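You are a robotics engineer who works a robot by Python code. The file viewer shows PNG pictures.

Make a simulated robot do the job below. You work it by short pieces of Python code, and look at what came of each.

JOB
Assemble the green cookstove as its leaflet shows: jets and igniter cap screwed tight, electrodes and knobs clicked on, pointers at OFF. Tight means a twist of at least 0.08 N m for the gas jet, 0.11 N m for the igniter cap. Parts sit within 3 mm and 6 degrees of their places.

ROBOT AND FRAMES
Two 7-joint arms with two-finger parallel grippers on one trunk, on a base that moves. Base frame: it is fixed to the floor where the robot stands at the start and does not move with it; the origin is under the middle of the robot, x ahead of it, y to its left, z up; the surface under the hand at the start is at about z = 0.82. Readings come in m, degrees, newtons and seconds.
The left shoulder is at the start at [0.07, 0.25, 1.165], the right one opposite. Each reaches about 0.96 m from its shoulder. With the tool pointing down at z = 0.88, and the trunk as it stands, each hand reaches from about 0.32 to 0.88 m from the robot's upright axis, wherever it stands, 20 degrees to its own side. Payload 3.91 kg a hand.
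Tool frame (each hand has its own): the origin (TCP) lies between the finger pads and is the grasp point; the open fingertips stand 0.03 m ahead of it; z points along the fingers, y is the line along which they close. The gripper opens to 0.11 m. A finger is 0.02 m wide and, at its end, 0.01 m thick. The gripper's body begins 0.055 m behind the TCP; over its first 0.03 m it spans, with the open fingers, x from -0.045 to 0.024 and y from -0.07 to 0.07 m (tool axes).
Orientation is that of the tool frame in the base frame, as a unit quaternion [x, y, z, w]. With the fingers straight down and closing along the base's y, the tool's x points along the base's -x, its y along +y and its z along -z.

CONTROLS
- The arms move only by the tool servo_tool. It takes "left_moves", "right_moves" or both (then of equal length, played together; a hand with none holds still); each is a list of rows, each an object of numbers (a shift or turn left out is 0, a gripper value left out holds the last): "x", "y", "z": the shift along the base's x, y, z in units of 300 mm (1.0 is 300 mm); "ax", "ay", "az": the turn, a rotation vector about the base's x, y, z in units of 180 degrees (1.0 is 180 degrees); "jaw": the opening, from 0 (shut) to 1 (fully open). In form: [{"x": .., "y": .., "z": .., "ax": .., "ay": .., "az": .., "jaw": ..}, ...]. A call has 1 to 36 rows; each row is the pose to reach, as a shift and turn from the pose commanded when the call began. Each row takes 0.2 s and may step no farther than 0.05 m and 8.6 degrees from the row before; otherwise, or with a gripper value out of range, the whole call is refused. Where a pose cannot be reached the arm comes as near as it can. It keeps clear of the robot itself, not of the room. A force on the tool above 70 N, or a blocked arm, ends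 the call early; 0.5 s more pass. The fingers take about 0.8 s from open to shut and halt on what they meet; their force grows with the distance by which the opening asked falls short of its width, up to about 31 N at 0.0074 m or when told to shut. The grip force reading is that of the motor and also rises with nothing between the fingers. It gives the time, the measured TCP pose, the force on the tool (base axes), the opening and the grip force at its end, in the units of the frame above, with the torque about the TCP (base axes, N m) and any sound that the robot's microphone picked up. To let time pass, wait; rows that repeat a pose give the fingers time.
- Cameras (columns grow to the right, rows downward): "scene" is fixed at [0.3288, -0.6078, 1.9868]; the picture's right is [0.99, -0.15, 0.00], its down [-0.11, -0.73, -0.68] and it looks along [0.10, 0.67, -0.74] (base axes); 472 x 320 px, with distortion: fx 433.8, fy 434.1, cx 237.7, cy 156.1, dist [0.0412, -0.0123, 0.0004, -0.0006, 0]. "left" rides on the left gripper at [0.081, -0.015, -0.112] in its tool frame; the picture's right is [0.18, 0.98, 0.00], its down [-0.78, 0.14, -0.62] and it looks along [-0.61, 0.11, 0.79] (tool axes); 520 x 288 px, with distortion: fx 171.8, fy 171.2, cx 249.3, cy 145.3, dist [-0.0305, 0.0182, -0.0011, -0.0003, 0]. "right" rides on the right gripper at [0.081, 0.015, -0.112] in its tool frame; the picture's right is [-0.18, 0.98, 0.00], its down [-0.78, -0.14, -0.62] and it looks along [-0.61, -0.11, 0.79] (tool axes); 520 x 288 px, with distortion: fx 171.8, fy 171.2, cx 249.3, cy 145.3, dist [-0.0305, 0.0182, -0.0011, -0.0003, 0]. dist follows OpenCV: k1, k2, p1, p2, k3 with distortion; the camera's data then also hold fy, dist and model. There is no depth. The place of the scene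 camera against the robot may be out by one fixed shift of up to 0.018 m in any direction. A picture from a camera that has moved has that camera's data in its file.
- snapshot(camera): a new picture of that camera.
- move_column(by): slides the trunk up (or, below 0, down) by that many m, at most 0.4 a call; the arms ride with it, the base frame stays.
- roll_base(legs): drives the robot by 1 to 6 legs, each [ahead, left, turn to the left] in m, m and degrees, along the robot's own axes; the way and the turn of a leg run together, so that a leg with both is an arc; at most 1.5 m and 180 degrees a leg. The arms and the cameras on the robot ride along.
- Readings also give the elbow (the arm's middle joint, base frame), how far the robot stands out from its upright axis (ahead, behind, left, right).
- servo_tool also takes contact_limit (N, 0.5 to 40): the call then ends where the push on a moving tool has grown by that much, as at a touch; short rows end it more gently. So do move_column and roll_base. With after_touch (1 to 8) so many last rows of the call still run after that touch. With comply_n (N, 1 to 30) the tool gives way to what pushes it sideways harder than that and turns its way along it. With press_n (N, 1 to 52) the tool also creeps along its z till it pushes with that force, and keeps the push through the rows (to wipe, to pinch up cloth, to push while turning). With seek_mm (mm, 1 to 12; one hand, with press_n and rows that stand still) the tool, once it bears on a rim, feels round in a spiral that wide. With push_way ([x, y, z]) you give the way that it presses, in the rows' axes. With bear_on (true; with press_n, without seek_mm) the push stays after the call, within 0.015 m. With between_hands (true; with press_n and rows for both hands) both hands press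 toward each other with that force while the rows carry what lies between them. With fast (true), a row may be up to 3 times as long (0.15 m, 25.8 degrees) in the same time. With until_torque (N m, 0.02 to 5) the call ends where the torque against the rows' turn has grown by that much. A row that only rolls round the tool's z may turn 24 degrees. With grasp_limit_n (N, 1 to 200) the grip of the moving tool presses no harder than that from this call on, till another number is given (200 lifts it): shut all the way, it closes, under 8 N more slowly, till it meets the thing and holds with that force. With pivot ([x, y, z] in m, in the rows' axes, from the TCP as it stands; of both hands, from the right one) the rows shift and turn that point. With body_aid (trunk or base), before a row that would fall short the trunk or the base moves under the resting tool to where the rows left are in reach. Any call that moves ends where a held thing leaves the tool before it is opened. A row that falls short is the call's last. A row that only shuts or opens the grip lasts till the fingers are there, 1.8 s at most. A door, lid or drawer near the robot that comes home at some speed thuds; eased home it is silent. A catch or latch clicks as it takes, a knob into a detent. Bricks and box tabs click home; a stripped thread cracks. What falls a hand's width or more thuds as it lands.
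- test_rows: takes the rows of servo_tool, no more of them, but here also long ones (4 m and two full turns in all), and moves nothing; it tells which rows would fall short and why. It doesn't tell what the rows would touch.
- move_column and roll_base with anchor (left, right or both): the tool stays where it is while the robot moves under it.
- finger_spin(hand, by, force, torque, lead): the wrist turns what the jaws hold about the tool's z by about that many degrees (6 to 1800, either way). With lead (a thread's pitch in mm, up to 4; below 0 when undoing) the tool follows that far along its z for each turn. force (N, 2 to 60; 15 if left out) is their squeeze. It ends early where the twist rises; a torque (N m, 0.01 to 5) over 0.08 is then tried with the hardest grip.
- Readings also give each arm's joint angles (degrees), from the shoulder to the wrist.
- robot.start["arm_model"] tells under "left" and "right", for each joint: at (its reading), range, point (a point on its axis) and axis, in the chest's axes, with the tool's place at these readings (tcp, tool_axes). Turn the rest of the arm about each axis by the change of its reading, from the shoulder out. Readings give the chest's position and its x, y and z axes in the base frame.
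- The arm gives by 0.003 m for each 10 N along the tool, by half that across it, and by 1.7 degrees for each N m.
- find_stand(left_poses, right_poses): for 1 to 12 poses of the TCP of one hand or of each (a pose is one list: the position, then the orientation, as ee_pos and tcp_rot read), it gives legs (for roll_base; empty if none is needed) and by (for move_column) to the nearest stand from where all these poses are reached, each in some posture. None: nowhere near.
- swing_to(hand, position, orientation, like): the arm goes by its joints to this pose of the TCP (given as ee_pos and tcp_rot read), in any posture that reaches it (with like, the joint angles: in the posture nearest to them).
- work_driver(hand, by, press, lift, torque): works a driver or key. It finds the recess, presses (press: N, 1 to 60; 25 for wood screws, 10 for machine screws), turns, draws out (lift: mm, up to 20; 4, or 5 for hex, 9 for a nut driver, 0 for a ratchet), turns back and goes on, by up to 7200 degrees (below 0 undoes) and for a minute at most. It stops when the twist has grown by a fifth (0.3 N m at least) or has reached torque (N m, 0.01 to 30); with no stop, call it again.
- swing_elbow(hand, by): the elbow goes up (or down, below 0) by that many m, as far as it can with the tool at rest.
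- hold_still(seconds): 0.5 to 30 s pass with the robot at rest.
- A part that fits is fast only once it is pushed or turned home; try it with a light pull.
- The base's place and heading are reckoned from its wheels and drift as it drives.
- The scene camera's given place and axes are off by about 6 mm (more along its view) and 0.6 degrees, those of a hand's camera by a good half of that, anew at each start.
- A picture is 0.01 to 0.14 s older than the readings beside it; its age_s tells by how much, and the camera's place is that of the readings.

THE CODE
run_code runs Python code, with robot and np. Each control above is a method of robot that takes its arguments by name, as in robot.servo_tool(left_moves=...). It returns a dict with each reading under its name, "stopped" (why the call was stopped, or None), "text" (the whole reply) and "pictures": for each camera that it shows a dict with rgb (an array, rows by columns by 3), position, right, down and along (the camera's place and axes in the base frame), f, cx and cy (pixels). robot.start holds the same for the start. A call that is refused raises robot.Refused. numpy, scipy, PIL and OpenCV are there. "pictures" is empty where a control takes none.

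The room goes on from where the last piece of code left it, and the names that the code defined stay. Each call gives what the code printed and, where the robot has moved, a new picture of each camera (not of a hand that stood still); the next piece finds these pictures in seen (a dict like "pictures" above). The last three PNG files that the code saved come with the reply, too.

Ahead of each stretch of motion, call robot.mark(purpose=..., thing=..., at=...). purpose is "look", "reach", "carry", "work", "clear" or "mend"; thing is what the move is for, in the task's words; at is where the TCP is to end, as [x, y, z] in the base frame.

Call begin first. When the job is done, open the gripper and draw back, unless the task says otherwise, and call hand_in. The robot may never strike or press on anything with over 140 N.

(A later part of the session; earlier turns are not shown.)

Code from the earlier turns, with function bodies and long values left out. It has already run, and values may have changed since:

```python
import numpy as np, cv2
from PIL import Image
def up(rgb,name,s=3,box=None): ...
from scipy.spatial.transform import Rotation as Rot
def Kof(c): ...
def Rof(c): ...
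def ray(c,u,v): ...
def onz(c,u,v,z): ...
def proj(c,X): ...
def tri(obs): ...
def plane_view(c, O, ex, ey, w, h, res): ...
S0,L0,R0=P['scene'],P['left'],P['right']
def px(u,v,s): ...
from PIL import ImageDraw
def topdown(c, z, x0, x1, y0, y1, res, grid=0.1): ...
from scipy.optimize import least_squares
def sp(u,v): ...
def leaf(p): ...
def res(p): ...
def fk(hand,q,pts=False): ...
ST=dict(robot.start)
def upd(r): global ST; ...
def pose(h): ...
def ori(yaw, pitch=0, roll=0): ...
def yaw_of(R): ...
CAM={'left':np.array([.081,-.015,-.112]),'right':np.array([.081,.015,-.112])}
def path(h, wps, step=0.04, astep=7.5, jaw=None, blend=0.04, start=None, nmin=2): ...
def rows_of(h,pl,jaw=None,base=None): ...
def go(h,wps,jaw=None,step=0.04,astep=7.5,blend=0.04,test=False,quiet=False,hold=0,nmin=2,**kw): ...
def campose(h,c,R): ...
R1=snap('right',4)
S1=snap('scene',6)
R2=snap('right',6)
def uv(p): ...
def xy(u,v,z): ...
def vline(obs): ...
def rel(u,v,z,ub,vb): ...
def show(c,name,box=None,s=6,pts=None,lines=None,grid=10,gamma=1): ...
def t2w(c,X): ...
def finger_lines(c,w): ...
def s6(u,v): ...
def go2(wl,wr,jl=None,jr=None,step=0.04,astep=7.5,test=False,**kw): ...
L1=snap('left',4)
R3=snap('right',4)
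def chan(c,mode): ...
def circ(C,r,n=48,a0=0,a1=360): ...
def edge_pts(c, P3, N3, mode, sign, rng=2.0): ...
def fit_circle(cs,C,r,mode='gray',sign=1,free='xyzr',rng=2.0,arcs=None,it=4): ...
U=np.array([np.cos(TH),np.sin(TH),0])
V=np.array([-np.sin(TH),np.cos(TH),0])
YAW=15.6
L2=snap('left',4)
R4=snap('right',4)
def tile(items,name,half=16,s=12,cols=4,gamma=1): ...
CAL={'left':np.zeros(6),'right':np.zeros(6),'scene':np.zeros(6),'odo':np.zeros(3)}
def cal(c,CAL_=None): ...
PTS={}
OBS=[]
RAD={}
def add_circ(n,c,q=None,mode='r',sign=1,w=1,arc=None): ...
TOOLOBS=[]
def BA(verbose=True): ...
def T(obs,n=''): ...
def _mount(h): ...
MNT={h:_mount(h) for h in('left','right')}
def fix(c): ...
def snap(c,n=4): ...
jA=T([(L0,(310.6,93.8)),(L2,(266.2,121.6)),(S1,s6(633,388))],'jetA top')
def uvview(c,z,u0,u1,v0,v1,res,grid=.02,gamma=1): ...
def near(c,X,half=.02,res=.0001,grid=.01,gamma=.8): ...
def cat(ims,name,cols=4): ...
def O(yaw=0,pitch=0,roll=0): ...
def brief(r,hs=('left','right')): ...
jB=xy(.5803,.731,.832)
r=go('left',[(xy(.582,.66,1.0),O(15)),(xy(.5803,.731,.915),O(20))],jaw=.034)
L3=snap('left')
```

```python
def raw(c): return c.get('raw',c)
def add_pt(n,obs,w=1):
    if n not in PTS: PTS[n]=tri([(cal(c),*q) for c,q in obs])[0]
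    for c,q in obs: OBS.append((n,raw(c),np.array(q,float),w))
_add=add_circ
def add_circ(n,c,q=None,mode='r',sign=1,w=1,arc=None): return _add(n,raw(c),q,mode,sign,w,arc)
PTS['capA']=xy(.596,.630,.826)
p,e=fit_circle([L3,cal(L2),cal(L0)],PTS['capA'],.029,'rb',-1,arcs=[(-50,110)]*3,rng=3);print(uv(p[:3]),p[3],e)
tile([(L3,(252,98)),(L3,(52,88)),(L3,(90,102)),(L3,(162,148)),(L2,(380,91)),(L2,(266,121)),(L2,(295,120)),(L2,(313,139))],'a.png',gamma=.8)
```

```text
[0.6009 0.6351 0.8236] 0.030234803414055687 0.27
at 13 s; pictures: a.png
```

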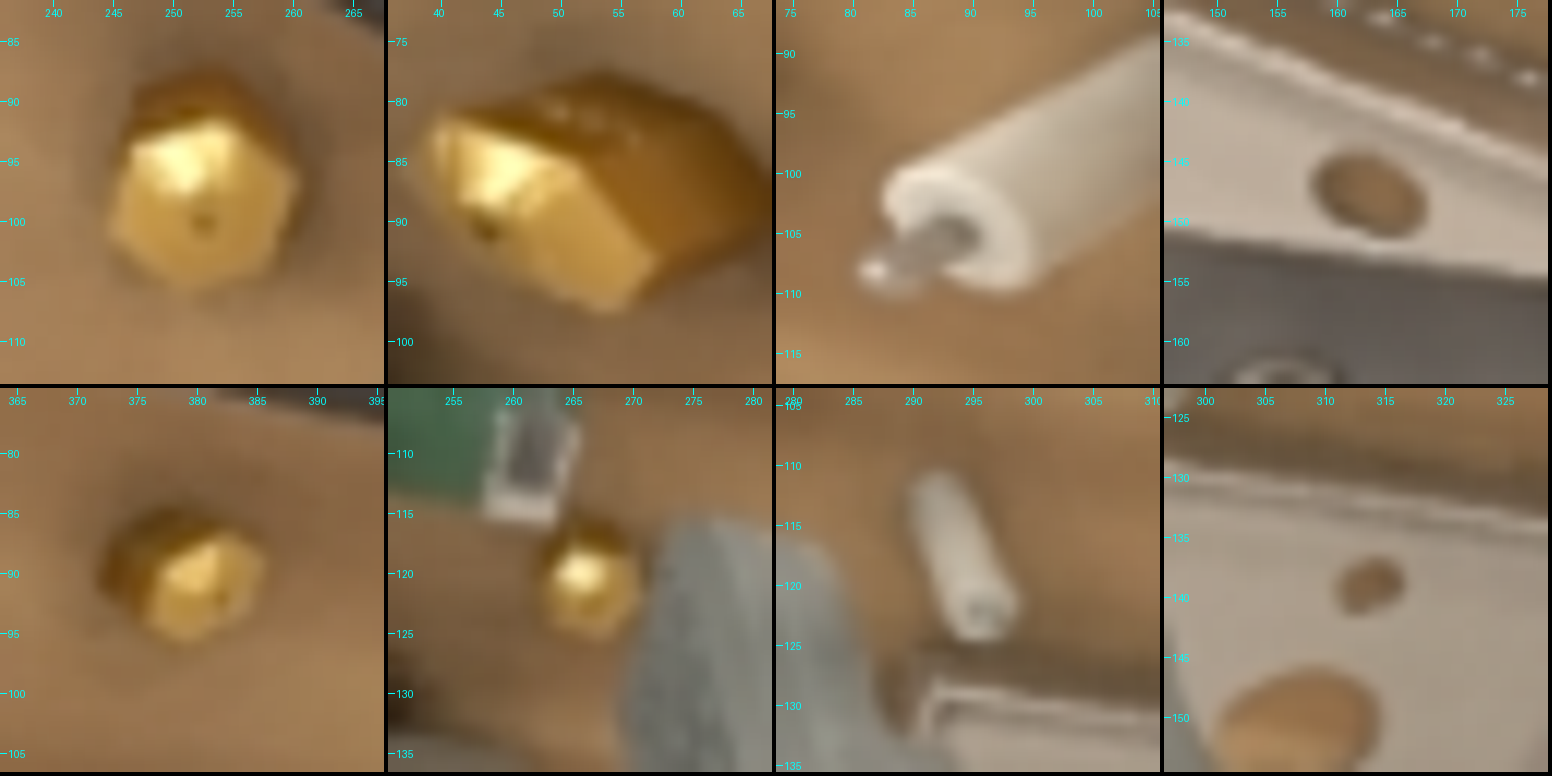

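```python
add_pt('jB',[(L3,(252.6,100.1)),(L2,(382.0,92.0)),(L0,(438.6,25.0))])
add_pt('jA',[(L3,(44.0,90.6)),(L2,(266.3,122.1)),(L0,(310.8,94.4))])
add_pt('eA',[(L3,(88.8,104.6)),(L2,(295.7,121.7))])
PTS['ha']=xy(.728,.658,.814);RAD['ha']=.007
for c,q in [(L3,(162.6,147.6)),(L2,(313.7,139)),(L0,px(1089,303,3)),(L1,px(1362,362,3))]: print(add_circ('ha',c,q,'b',-1))
PTS['capA']=p[:3].copy();RAD['capA']=.0302
for c in (L3,L2,L0): print(add_circ('capA',c,None,'rb',-1,arc=(-60,120)))
BA()
cat([near(c,PTS['jB']-[0,0,.003]) for c in (L3,L2)]+[near(c,PTS['jA']-[0,0,.003]) for c in (L3,L2)],'a.png')
```

```text
(array([162.6809, 147.9205]), 0.23)
(array([313.6542, 139.1004]), 0.13)
(array([362.3579, 100.998 ]), 0.1)
(array([453.4436, 120.561 ]), 0.21)
(array([165.5976,  69.2804]), 0.14)
(array([330.2201,  91.2016]), 0.26)
(array([373.1431,  43.9519]), 0.32)
rms 0.22359321597197135
left [ 1.1  1.1 -1.1 -0.5 -6.2 -3.9]
right [-2.2  1.8  1.9  0.1 -0.1 -4.3]
scene [11.3 -8.1 -9.5 -5.6  6.5 -0.8]
odo [ 1.8  0.3 -0.5]
bL [0.535  0.371  0.8808] 0.4
bR [0.5356 0.1584 0.8808] 0.4
capA [0.6007 0.6354 0.8239] 0.2
eA [0.6681 0.5793 0.852 ] 0.0
hA [0.7695 0.6587 0.8151] 0.8
hB [ 0.6803 -0.1296  0.8168] 0.7
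ha [0.7278 0.6586 0.8145] 0.3
jA [0.6927 0.523  0.831 ] 0.3
jB [0.5808 0.7369 0.8299] 0.5
s1 [0.623  0.4594 0.8813] 0.3
s2 [0.6231 0.2829 0.8822] 0.4
s3 [0.6236 0.2467 0.8819] 0.5
s4 [0.6238 0.0703 0.8818] 0.5
at 13 s; pictures: a.png
```

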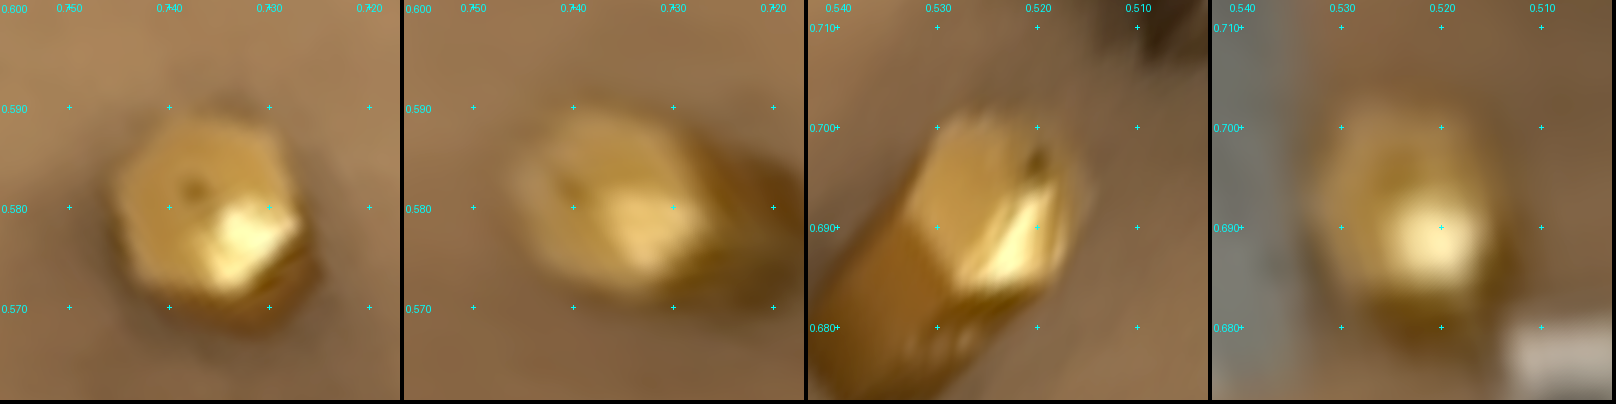

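```python
def rel(h,dlist,jaw=None,quiet=False,**kw):
    # rows as shifts (u,v,z[,turn about z in deg]) from the commanded pose
    rows=[]
    for d in dlist:
        w=xy(*d[:3])/.3;r=dict(x=float(w[0]),y=float(w[1]),z=float(w[2]))
        if len(d)>3: r['az']=d[3]/180
        if jaw is not None: r['jaw']=float(np.clip(jaw/.11,0,1))
        rows.append(r)
    r=upd(robot.servo_tool(**{h+'_moves':rows},**kw))
    if not quiet: brief(r,(h,))
    return r
def grip(h,w=0,**kw): return rel(h,[(0,0,0)],jaw=w,**kw)
r=go('left',[(xy(.5803,.7366,.885),O(20)),(xy(.5803,.7366,.851),O(20))],step=.03)
r=rel('left',[(0,0,-.002*i) for i in range(1,6)]+[(0,0,.002)],contact_limit=2.5,after_touch=1)
L4=snap('left');print(uv(pose('left')[0]))
show(L4,'l.png',(200,80,300,160),12,lines=finger_lines(L4,.034))
```

```text
t 14.5 stopped: None
left uvz [0.5794 0.7349 0.8518] yaw 19.7 z [ 0.002 -0.002 -1.   ] F [-0.2  0.9  0.3] T [-0.01  0.    0.01] w 0.034 0.1 
   q [34.0, 77.9, -54.2, 89.0, 79.8, -70.2, 28.8] elb [0.23  0.772 1.17 ] out 0.703
  > left joints allow a turn about the tool's z of: [200.0, -140.0]
t 16.3 stopped: None
left uvz [0.5805 0.7364 0.8623] yaw 19.7 z [ 0.004 -0.002 -1.   ] F [-0.1 -0.1 -0.6] T [ 0.03  0.   -0.01] w 0.034 0.2 
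   q [33.9, 78.6, -53.1, 89.8, 80.2, -71.2, 28.9] elb [0.228 0.773 1.175] out 0.704
  > left joints allow a turn about the tool's z of: [200.0, -140.0]
  > a touch in row 3; it went on from row 6
[0.5802 0.7359 0.8619]
at 16 s; pictures: scene, left, l.png
```

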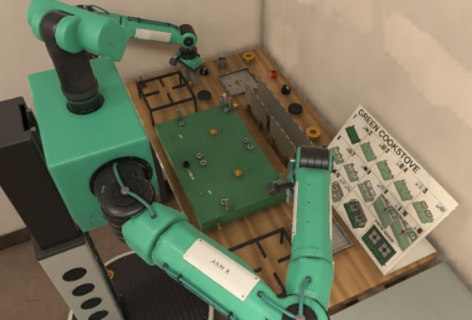

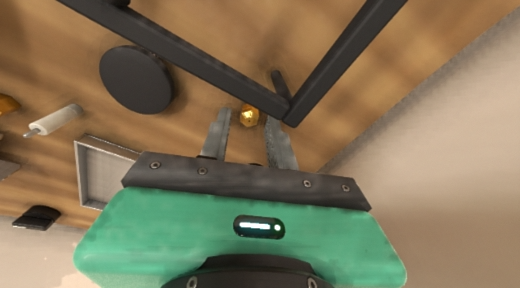

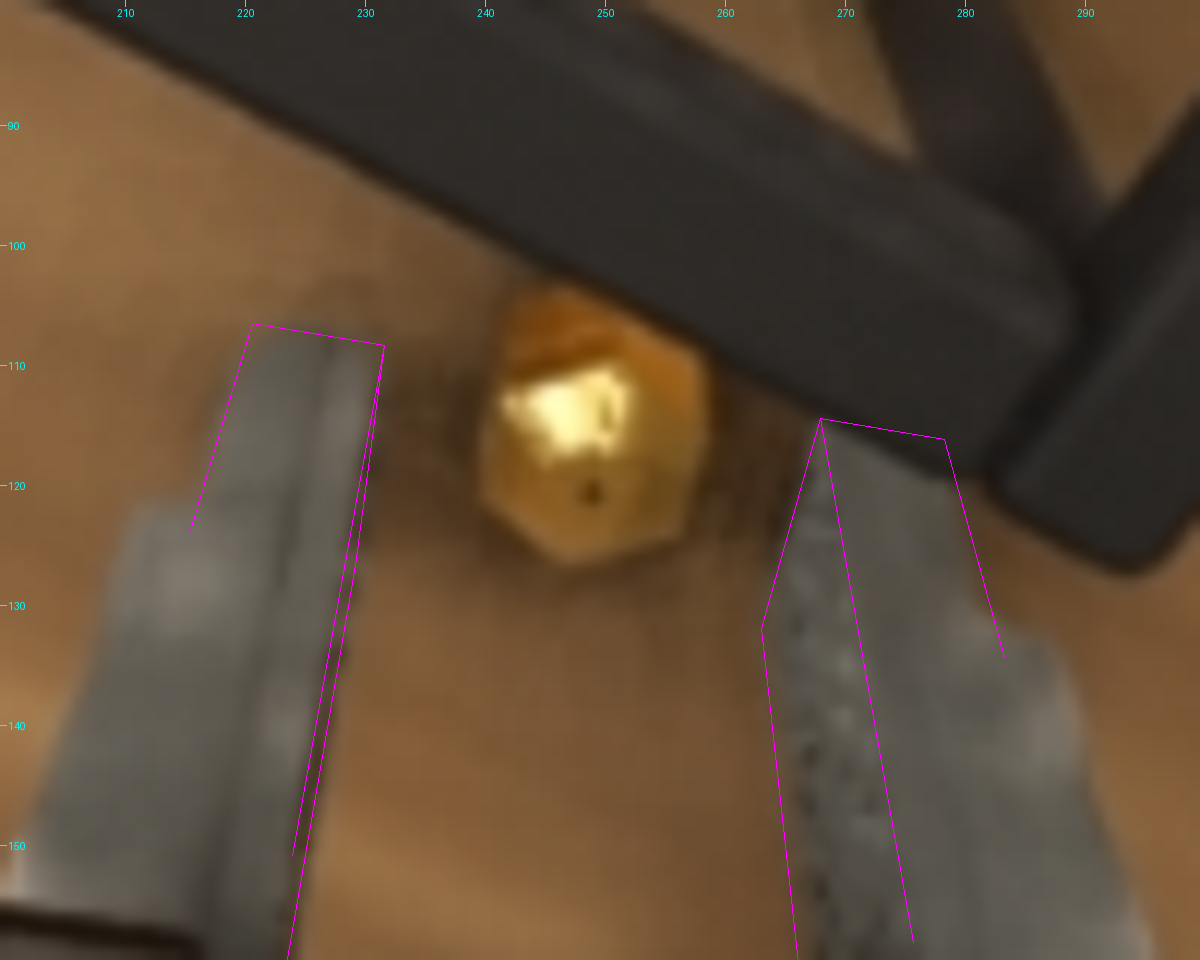

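```python
T([(L3,(252.6,100.1)),(L4,(248.9,120.6))],'jet')
print(proj(L4,PTS['jB']))
add_pt('jB',[(L4,(248.9,120.6))])
print(add_circ('capA',L4,None,'rb',-1,arc=(-90,90)))
tile([(L4,(42,127)),(L4,(121,169)),(L3,(252,98))],'b.png')
BA()
cat([near(c,PTS['jB']-[0,0,.003]) for c in (L3,L4)],'a.png')
```

```text
jet [0.5794 0.7362 0.8327] [0.0001, 0.0001]
[[248.8473 120.5378]]
(array([137.124 ,  83.8613]), 0.3)
rms 0.2244045618266071
left [ 1.1  1.  -1.2 -0.7 -6.  -3.9]
right [-2.2  1.8  1.9  0.1  0.  -4.4]
scene [11.3 -8.3 -9.5 -5.6  6.6 -0.7]
odo [ 1.8  0.3 -0.5]
bL [0.535  0.371  0.8809] 0.4
bR [0.5356 0.1584 0.8808] 0.4
capA [0.6005 0.6352 0.8246] 0.4
eA [0.668  0.5793 0.852 ] 0.0
hA [0.7693 0.6587 0.8152] 0.8
hB [ 0.6803 -0.1296  0.8168] 0.7
ha [0.7277 0.6586 0.8146] 0.3
jA [0.6926 0.523  0.8311] 0.3
jB [0.5807 0.7369 0.8301] 0.5
s1 [0.6229 0.4594 0.8814] 0.2
s2 [0.623  0.2829 0.8822] 0.4
s3 [0.6236 0.2468 0.8819] 0.5
s4 [0.6238 0.0703 0.8818] 0.5
at 16 s; pictures: b.png, a.png
```

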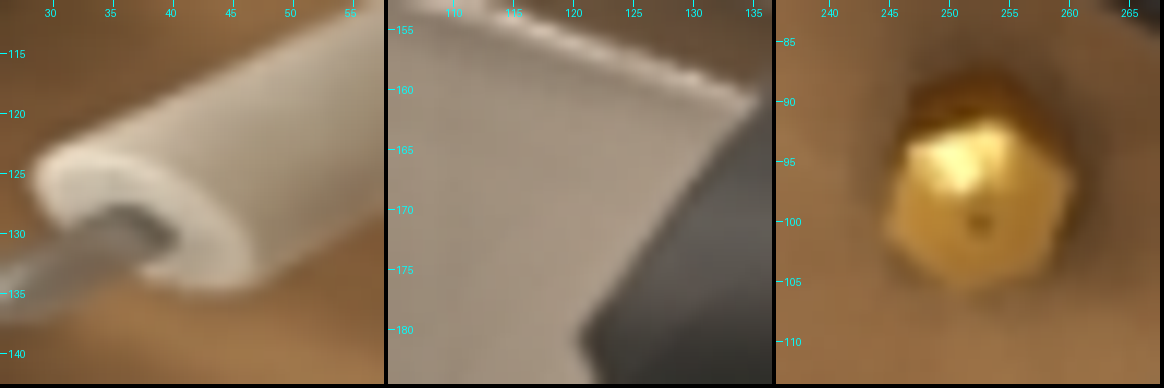

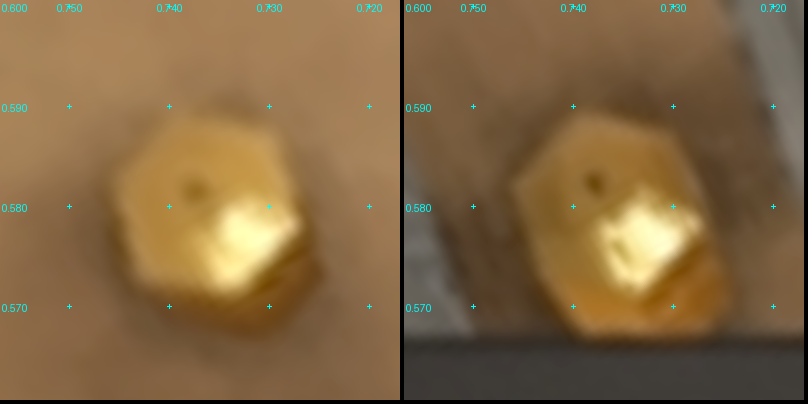

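```python
r=rel('left',[(0.0001,.0004,-.007),(.0002,.0007,-.0115)],quiet=True)
r=grip('left',0,grasp_limit_n=20)
L5=snap('left');print(uv(pose('left')[0]))
show(L5,'l.png',(200,80,300,160),12)
```

```text
t 18.9 stopped: None
left uvz [0.5808 0.7367 0.8512] yaw 19.8 z [ 0.004  0.002 -1.   ] F [ 0.2 -0.1  0. ] T [ 0.01 -0.    0.  ] w 0.0178 18.2 
   q [33.4, 77.6, -53.4, 88.8, 79.3, -70.5, 28.9] elb [0.233 0.772 1.166] out 0.703
  > left joints allow a turn about the tool's z of: [200.0, -140.0]
[0.5834 0.7359 0.8517]
at 19 s; pictures: scene, left, l.png
```

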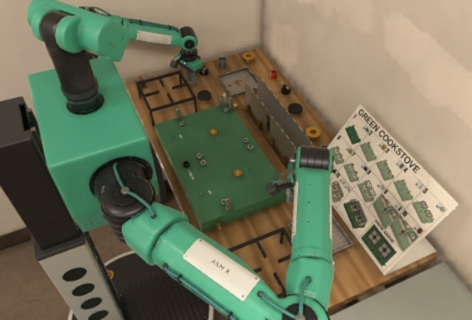

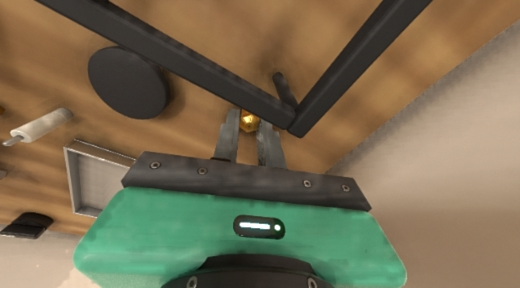

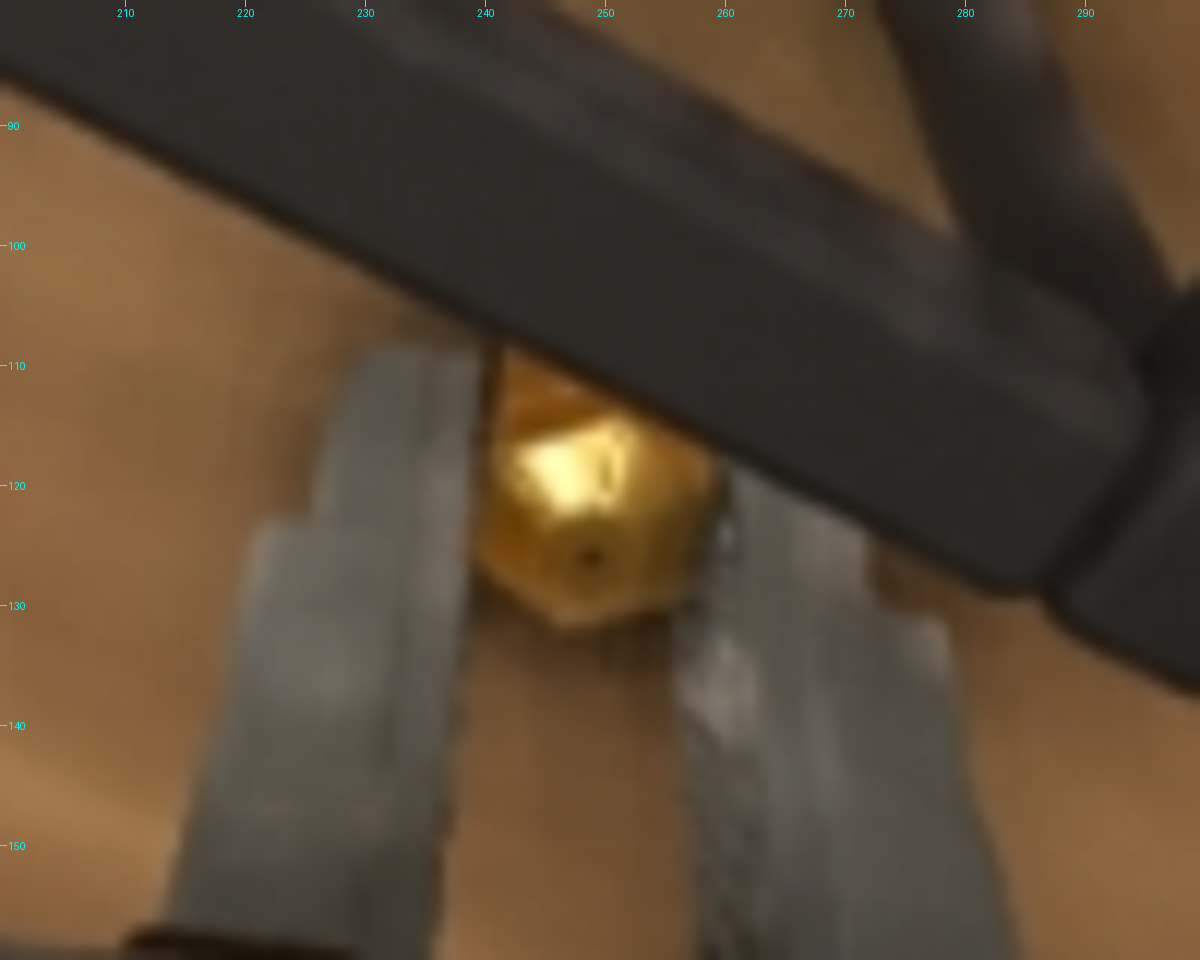

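```python
def in_tool(c,q,z):
    o,d=ray(c,*q);Ri=c['tcp'][1].inv();o=Ri.apply(o-c['tcp'][0]);d=Ri.apply(d);return o+d*(z-o[2])/d[2]
print(in_tool(L5,(248.9,126.0),.0205))
# fuse reading, camera-derived pose and the commanded pose
def setpose(h,p,R): ST[h+'_ee_pos']=list(p);ST[h+'_tcp_rot']=R.as_quat().tolist()
def snap(c,n=4,exp=None):
    ps=[robot.snapshot(camera=c)['pictures'][c] for i in range(n)]
    p=dict(ps[-1]);p['rgb']=np.mean([q['rgb'] for q in ps],0)
    if c!='scene':
        p['tcp']=pose(c);p['hand']=c;p['ep']=1;p['w']=ST[c+'_grip_width'];fix(p)
        a,b=p['read'],p['tcp'];p['dcam']=b[0]-a[0]
        pm=(a[0]+b[0])/2;Rm=Rot.concatenate([a[1],b[1]]).mean()
        p['tcp']=(pm,Rm);Rc=Rm.as_matrix()@MNT[c];p['position']=pm+Rm.apply(CAM[c]);p['right'],p['down'],p['along']=Rc.T
        setpose(c,pm,Rm)
    return cal(p)
setpose('left',xy(.5808,.7365,.851),O(19.9))
robot.mark(purpose='carry',thing='gas jet',at=(PTS['bL']+[0,0,.04]).tolist())
b=uv(PTS['bL'])
r=go('left',[(xy(.583,.735,.985),O(20)),(xy(.545,.45,.995),O(40)),(xy(b[0],b[1],.955),O(60))],blend=.05)
L6=snap('left');print(uv(pose('left')[0]),L6['dcam'])
show(L6,'l.png',(200,70,300,150),12,pts=[PTS['bL']])
```

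```text
[0.0001 0.0008 0.0205]
t 22.8 stopped: None
left uvz [0.5347 0.3707 0.9565] yaw 59.8 z [-0.002 -0.001 -1.   ] F [-0.1  0.1 -0.1] T [-0.02 -0.    0.01] w 0.0178 18.2 
   q [45.1, 52.0, -54.8, 127.1, 67.4, -103.0, 123.9] elb [0.357 0.691 1.069] out 0.636
  > left joints allow a turn about the tool's z of: [300.0, -50.0]
[0.5352 0.3702 0.9558] [ 0.0012 -0.0007 -0.0015]
at 23 s; pictures: scene, left, l.png
```

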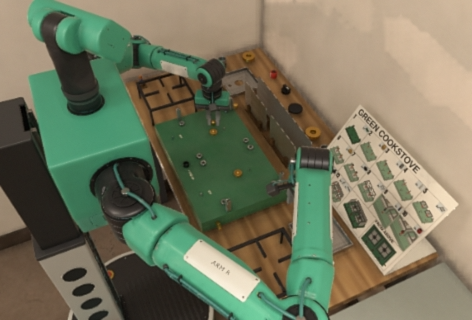

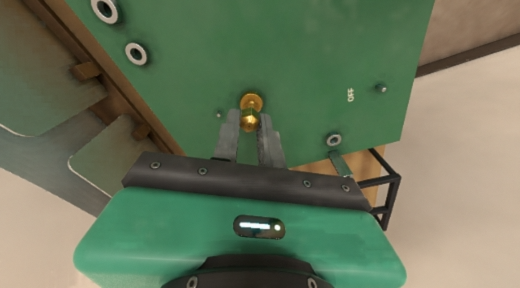

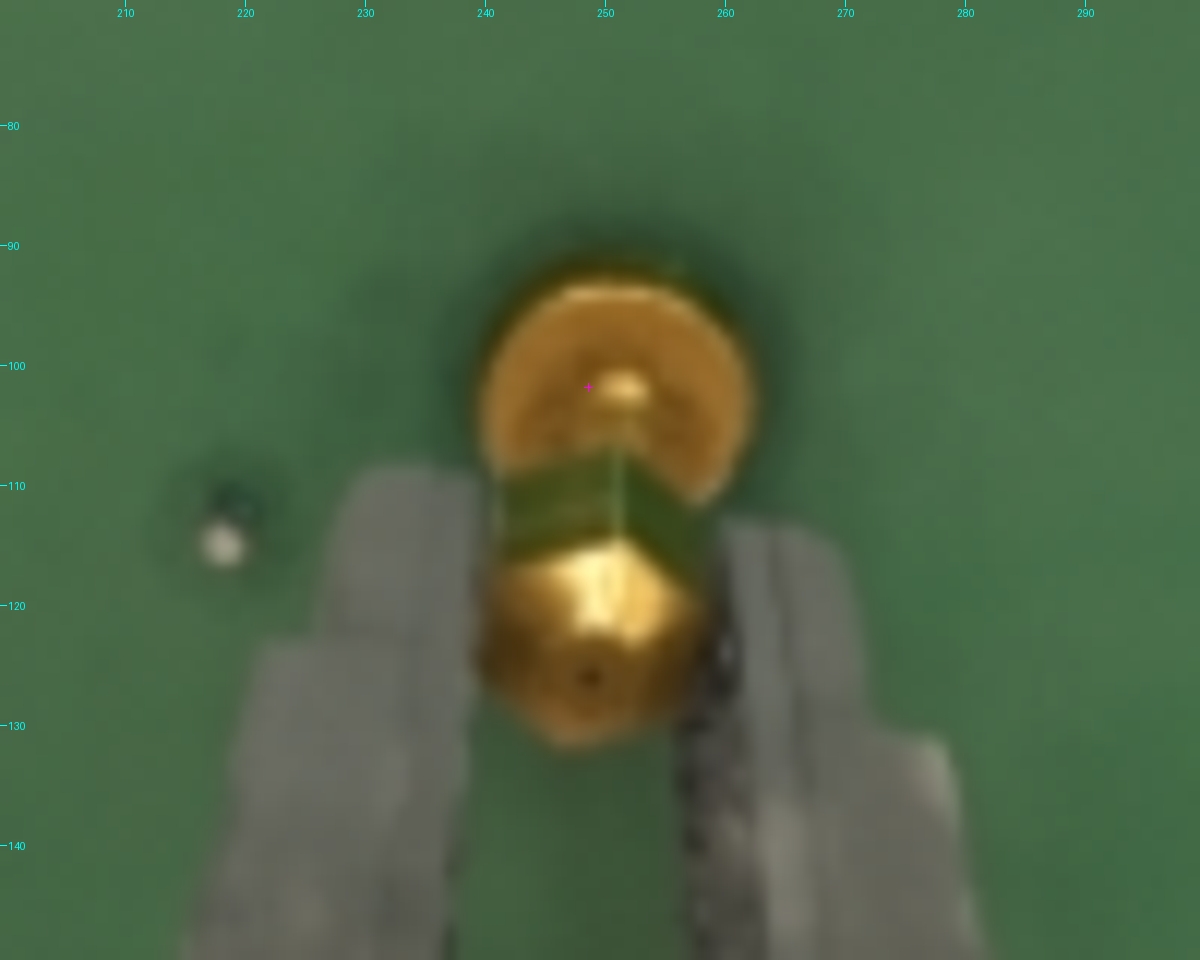

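```python
from scipy.sparse import lil_matrix
def cal(c,CAL_=None,own=True):
    K=CAL_ or CAL
    c=raw(c);o=dict(c);o['raw']=c;Rc=c.get('Rc')
    if Rc is None: Rc=c['Rc']=Rof(c)
    p=np.array(c['position'],float)
    if 'hand' in c:
        k=K[c['hand']];pt,Rt=c['tcp'];Rt=Rt.as_matrix()
        pc=Rt.T@(p-pt)+k[:3];Rct=Rot.from_rotvec(k[3:]).as_matrix()@Rt.T@Rc
        d=K.get(id(c)) if own else None
        if d is not None: pt=pt+d[:3];Rt=Rot.from_rotvec(d[3:]).as_matrix()@Rt
        if c.get('ep',1)==0:
            a=K['odo'];Ro=Rot.from_rotvec([0,0,a[2]]).as_matrix();pt=Ro@pt+[a[0],a[1],0];Rt=Ro@Rt
        p=pt+Rt@pc;Rc=Rt@Rct;o['tcp']=(pt,Rot.from_matrix(Rt))
    else:
        k=K['scene'];p=p+k[:3];Rc=Rot.from_rotvec(k[3:]).as_matrix()@Rc
    o['position']=p;o['right'],o['down'],o['along']=Rc.T
    return o
PRI=[]  # (function of points -> residual vector, names)
def BA(verbose=True,only=None):
    names=sorted({o[0] for o in OBS});cams={id(o[1]):o[1] for o in OBS};hc=[i for i,c in cams.items() if 'hand' in c]
    x0=np.r_[CAL['left'],CAL['right'],CAL['scene'],CAL['odo'],np.concatenate([CAL.get(i,np.zeros(6)) for i in hc]),np.concatenate([PTS[n] for n in names])]
    n0=21+6*len(hc);ix={n:n0+3*i for i,n in enumerate(names)};ic={i:21+6*j for j,i in enumerate(hc)}
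    grp={i:[o for o in OBS if id(o[1])==i] for i in cams}
    def unp(x):
        K=dict(left=x[:6],right=x[6:12],scene=x[12:18],odo=x[18:21]);K.update({i:x[j:j+6] for i,j in ic.items()})
        return K,{n:x[j:j+3] for n,j in ix.items()}
    sg=np.r_[[.002]*3,[.004]*3];sp_=np.r_[[.0006]*3,[.0014]*3]
    def res(x):
        K,Pp=unp(x);r=[]
        for i,c in cams.items():
            oo=grp[i];r.append(((proj(cal(c,K),[Pp[o[0]] for o in oo])-[o[2] for o in oo])*np.array([o[3] for o in oo])[:,None]/.25).ravel())
        for c,X,q,w in TOOLOBS:
            cc=cal(c,K,False);r.append((proj(cc,t2w(cc,X))[0]-q)*w/.25)
        r+= [K['left']/sg,K['right']/sg,K['scene']/np.r_[[.012]*3,[.008]*3],K['odo']/[.005,.005,.01]]+[K[i]/sp_ for i in hc]
        r+=[np.atleast_1d(f(Pp)) for f,ns in PRI]
        return np.concatenate(r)
    m=len(res(x0));S=lil_matrix((m,len(x0)),dtype=int);k=0;cb={'left':0,'right':6}
    for i,c in cams.items():
        for o in grp[i]:
            S[k:k+2,ix[o[0]]:ix[o[0]]+3]=1
            if 'hand' in c: S[k:k+2,cb[c['hand']]:cb[c['hand']]+6]=1;S[k:k+2,ic[i]:ic[i]+6]=1;S[k:k+2,18:21]=1
            else: S[k:k+2,12:18]=1
            k+=2
    nob=k
    for c,X,q,w in TOOLOBS: S[k:k+2,cb[c['hand']]:cb[c['hand']]+6]=1;k+=2
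    for j in range(n0): S[k,j]=1;k+=1
    for f,ns in PRI:
        l=len(np.atleast_1d(f(PTS)))
        for n in ns: S[k:k+l,ix[n]:ix[n]+3]=1
        k+=l
    from scipy.optimize._numdiff import approx_derivative,group_columns
    gr=group_columns(S)
    o=least_squares(res,x0,jac=lambda x:approx_derivative(res,x,method='2-point',abs_step=1e-7,sparsity=(S,gr)).toarray(),loss='soft_l1',f_scale=2,x_scale=1e-3,max_nfev=15,ftol=1e-5)
    K,Pp=unp(o.x);CAL.update(K);PTS.update(Pp)
    if verbose:
        print('rms px',np.sqrt(np.mean(o.fun[:nob]**2))*.25)
        for k in('left','right','scene','odo'):print(k,(CAL[k]*1000).round(1))
        print('last poses',[(uv(CAL[i][:3])*1000).round(1).tolist() for i in hc[-4:]])
        for n in (only or names):print(n,uv(PTS[n]),max(round(float(np.linalg.norm(proj(cal(o_[1]),PTS[n])[0]-o_[2])),1) for o_ in OBS if o_[0]==n))
print(add_circ('bL',L6,(250.8,104),'rg',1,arc=(165,315)),add_circ('s2',L6,(136,54)),add_circ('s3',L6,(105,10),arc=(20,200)))
PTS['s5']=xy(.447,.459,.8815);RAD['s5']=.0096
print(add_circ('s5',L6,(334,140),arc=(130,350)),add_circ('s5',S1,s6(311,498)))
tile([(L6,(218,113)),(L2,(191,59)),(L0,px(715,147,3)),(L1,px(1091,227,3)),(L6,(381,88)),(L6,(350,95)),(L6,(334,142)),(L6,(345,170))],'a.png',gamma=.8)
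add_pt('pL',[(L6,(218.2,115.0)),(L2,(190.3,59.3)),(L0,px(713,147,3))])
BA()
```

```text
(array([250.9999, 103.5966]), 0.14) (array([135.7279,  53.8289]), 0.15) (array([104.3602,   8.9875]), 0.12)
(array([333.6105, 139.8728]), 0.18) (array([181.1702, 122.5306]), 0.26)
rms px 0.12595450575279366
left [ 1.1  1.1 -1.6 -1.6 -3.5 -0.8]
right [-2.3  1.6  1.8 -0.3  0.7 -6. ]
scene [ 13.5  -8.5 -11.3  -4.3   8.4   1. ]
odo [ 1.6 -0.4  1.8]
last poses [[0.2, -0.3, 0.0], [0.1, -0.1, 0.2], [0.1, 0.1, -0.1], [0.5, -1.1, -0.2]]
bL [0.5335 0.3721 0.8818] 0.3
bR [0.5341 0.1594 0.8815] 0.1
capA [0.5993 0.6355 0.8261] 0.1
eA [0.6664 0.5794 0.8532] 0.0
hA [0.7676 0.6588 0.8164] 0.6
hB [ 0.6791 -0.1287  0.8171] 0.3
ha [0.7255 0.6581 0.8164] 0.3
jA [0.6906 0.5234 0.8324] 0.2
jB [0.5794 0.7361 0.8329] 0.3
pL [0.5752 0.3718 0.8833] 0.4
s1 [0.6214 0.4601 0.8824] 0.2
s2 [0.6216 0.2839 0.8826] 0.2
s3 [0.6219 0.2478 0.8822] 0.3
s4 [0.6224 0.0711 0.882 ] 0.2
s5 [0.4446 0.4616 0.8809] 0.3
at 23 s; pictures: a.png
```

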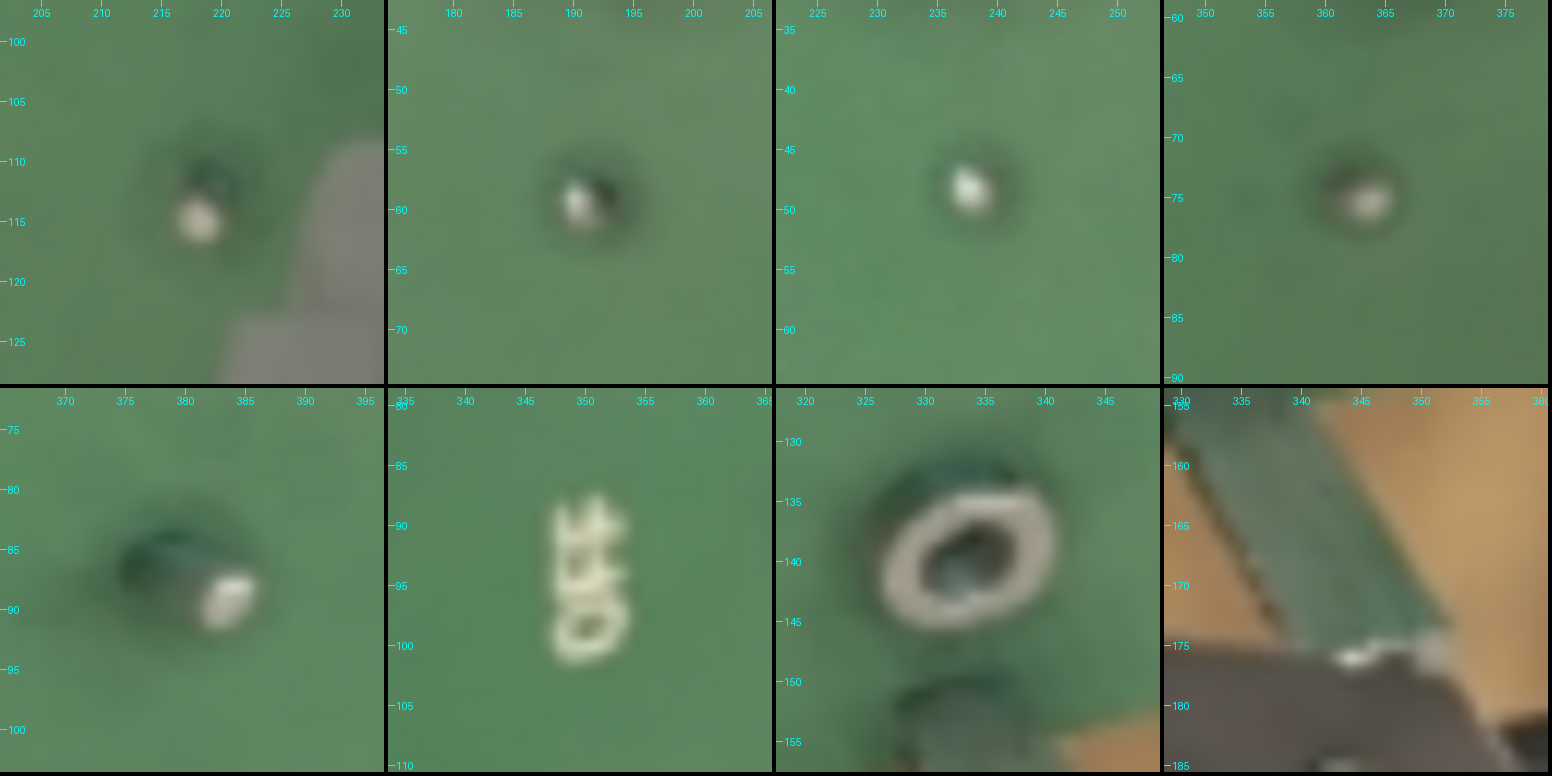

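```python
def adopt(c):
    c=cal(c);setpose(c['hand'],*c['tcp']);return c
L6=adopt(L6);jt=in_tool(L6,(248.8,126.0),.0185);print(jt,uv(L6['tcp'][0]))
jt[2]=.03
tg=PTS['bL']-O(60).apply(jt);tg[2]=.931;print(uv(tg))
r=go('left',[(tg+[0,0,.008],O(60)),(tg,O(60))],step=.02)
r=rel('left',[(0,0,-.002*i) for i in range(1,10)],contact_limit=3)
L7=snap('left');print(uv(pose('left')[0]),L7['dcam'])
show(L7,'l.png',(200,80,300,160),12,pts=[PTS['bL']])
```

```text
[0.0014 0.0005 0.0185] [0.5357 0.3691 0.9555]
[0.5346 0.373  0.931 ]
t 23.9 stopped: None
left uvz [0.5343 0.3735 0.9307] yaw 60.4 z [-0.     0.006 -1.   ] F [ 0.2 -0.9 -0.2] T [-0.03 -0.01  0.03] w 0.0178 17.6 
   q [42.8, 52.4, -56.1, 126.1, 64.2, -100.6, 123.1] elb [0.351 0.691 1.065] out 0.637
  > left joints allow a turn about the tool's z of: [300.0, -50.0]
t 25.4 stopped: stopped in row 5 (left hand): the force on the tool changed by as much as was asked; the commanded pose now lies on the row's line, as far along as the tool got
left uvz [0.534  0.3756 0.9233] yaw 60.3 z [ 0.003  0.008 -1.   ] F [ 0.8  1.7 -1.1] T [ 0.04 -0.01  0.03] w 0.0178 18.5 
   q [42.1, 52.4, -56.5, 125.8, 63.3, -99.9, 122.8] elb [0.345 0.692 1.063] out 0.637
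  > left joints allow a turn about the tool's z of: [300.0, -60.0]
  > stopped in row 5 (left hand): the force on the tool changed by as much as was asked; the commanded pose now lies on the row's line, as far along as the tool got
[0.5342 0.3752 0.9234] [ 0.0007 -0.0006  0.0002]
at 25 s; pictures: scene, left, l.png
```

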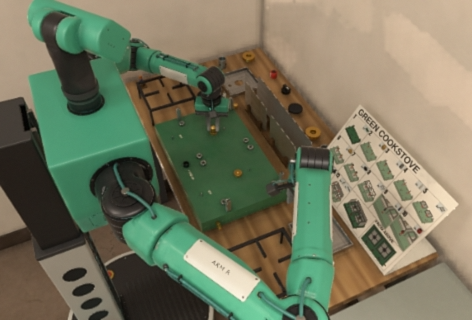

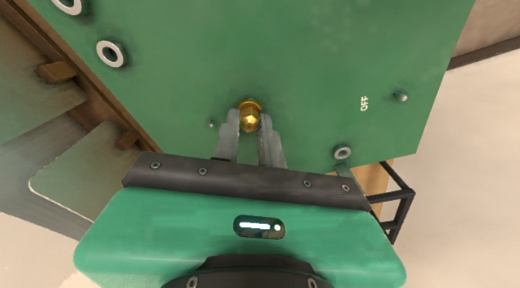

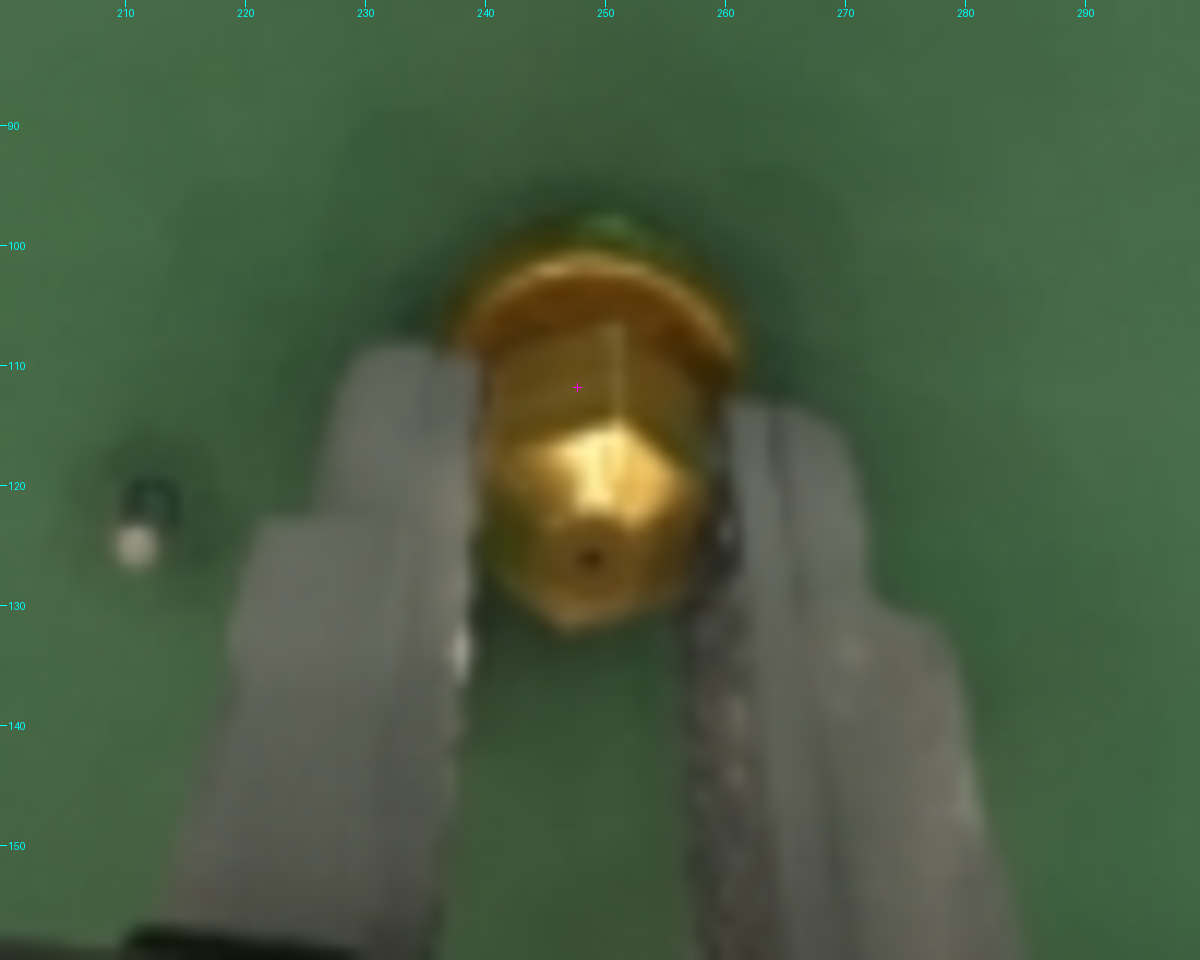

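```python
print(add_circ('bL',L7,(248.5,113),'r',1,arc=(185,300)),add_circ('s2',L7,(110,54)),add_circ('s5',L7,(343,152),arc=(130,350)))
add_pt('pL',[(L7,(210.9,125.1))])
BA(only=['bL','pL','s2','s5'])
L7=adopt(L7);jt=in_tool(L7,(248.8,126.0),.0185);print(jt,uv(L7['tcp'][0]))
jb=t2w(L7,[jt[0],jt[1],.034]);print('jet bottom',uv(jb))
hexp=lambda z:t2w(L7,[[jt[0]+.0095*np.cos(a),jt[1]+.0095*np.sin(a),z] for a in np.radians(np.arange(0,361,60))])
show(L7,'l.png',(225,90,275,140),20,lines=[circ(PTS['bL'],.013,40,0,359.9),hexp(.034),hexp(.022)])
```

```text
(array([248.5866, 112.9404]), 0.12) (array([109.6914,  54.0606]), 0.14) (array([342.2124, 152.9201]), 0.14)
rms px 0.12427932269680157
left [ 1.1  1.1 -1.7 -2.  -3.4 -0.8]
right [-2.4  1.6  1.7 -0.6  1.1 -6.2]
scene [ 13.3  -8.7 -11.2  -4.    8.4   1.2]
odo [ 1.5 -0.2  2. ]
last poses [[0.0, -0.1, 0.2], [0.2, 0.1, -0.1], [0.3, -0.6, -0.3], [0.2, -0.9, 0.2]]
bL [0.5332 0.3725 0.882 ] 0.3
pL [0.575  0.3722 0.8833] 0.4
s2 [0.6213 0.2844 0.8827] 0.1
s5 [0.4442 0.4621 0.8808] 0.3
[0.0014 0.0005 0.0185] [0.5344 0.3744 0.9235]
jet bottom [0.5334 0.3737 0.8895]
at 25 s; pictures: l.png
```

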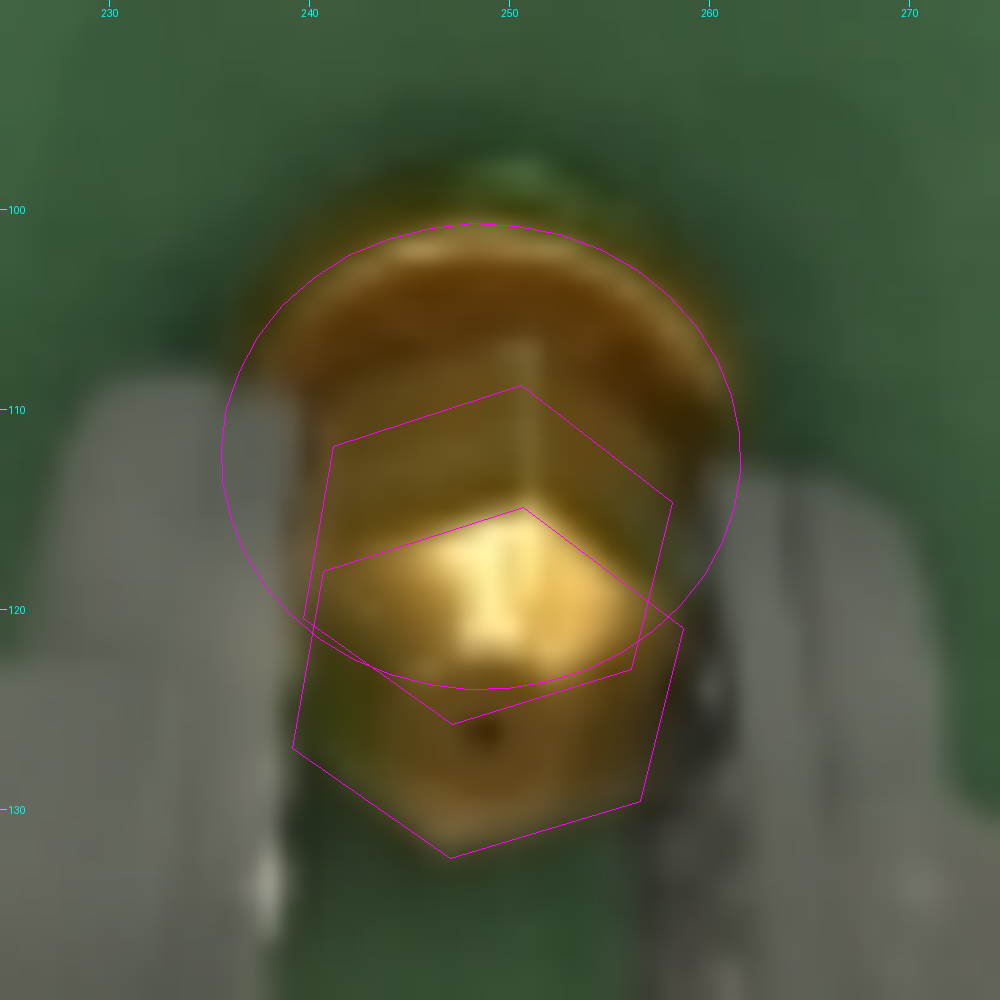

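```python
robot.mark(purpose='work',thing='gas jet',at=(PTS['bL']+[0,0,.037]).tolist())
r=rel('left',[(0,0,0)]*5,press_n=4,comply_n=1.5)
L8=snap('left');print(uv(pose('left')[0]),L8['dcam'])
show(L8,'l.png',(225,90,275,140),20,lines=[circ(PTS['bL'],.013,40,0,359.9)])
```

```text
t 26.5 stopped: None
left uvz [0.534  0.3757 0.9233] yaw 60.2 z [-0.     0.006 -1.   ] F [0.3 0.6 4. ] T [ 0.02  0.06 -0.04] w 0.0178 18.9 
   q [42.1, 52.5, -56.5, 125.7, 63.4, -99.8, 122.6] elb [0.345 0.692 1.063] out 0.637
  > left joints allow a turn about the tool's z of: [300.0, -60.0]
[0.5342 0.3753 0.9233] [ 0.0007 -0.0007  0.0001]
at 27 s; pictures: scene, l.png
```

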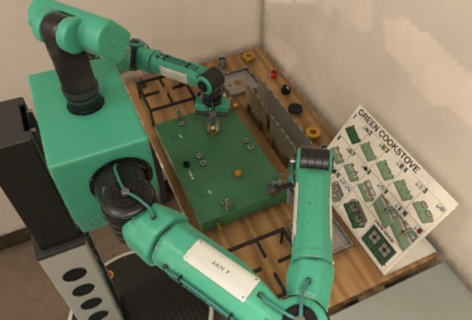

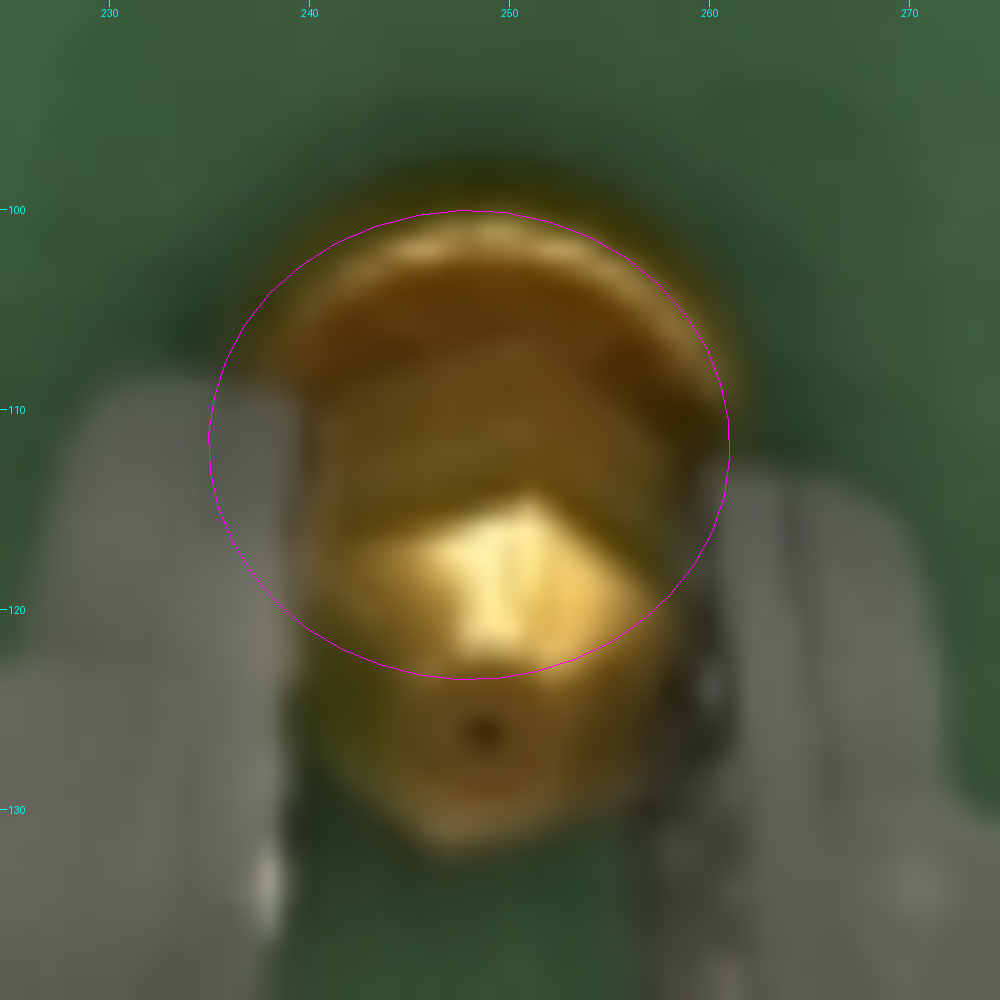

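```python
def along_axis(c,q,C):
    o,d=ray(cal(c),*q);t=((np.array(C[:2])-o[:2])@d[:2])/(d[:2]@d[:2]);X=o+t*d;return X[2].round(4),np.linalg.norm(X[:2]-C[:2]).round(4)
print(along_axis(L0,(102.3,34.3),PTS['bR']),along_axis(L1,(376.3,47.6),PTS['bL']),along_axis(L2,(188.3,27.3),PTS['bL']))
print('jet A side view')
for q in [(57.5,93.5),(67.5,89.5)]: print(ray(cal(L3),*q))
hA=lambda z:[PTS['jA']*[1,1,0]+[0,0,z]+.0095*(U*np.cos(a)+V*np.sin(a)) for a in np.radians(np.arange(0,361,60)+33)]
show(cal(L3),'a.png',(30,68,80,108),20,lines=[hA(.829),hA(.8145)])
show(cal(L0),'b.png',(90,18,122,48),25,lines=[circ(PTS['bR']+[0,0,.008],.0037,30,0,359.9),circ(PTS['bR'],.0037,30,0,359.9)])
```

```text
(np.float64(0.8895), np.float64(0.001)) (np.float64(0.8909), np.float64(0.0011)) (np.float64(0.8894), np.float64(0.0))
jet A side view
(array([0.3052, 0.8009, 1.0273]), array([ 0.6965, -0.3284, -0.638 ]))
(array([0.3052, 0.8009, 1.0273]), array([ 0.6771, -0.3191, -0.6631]))
at 27 s; pictures: a.png, b.png
```

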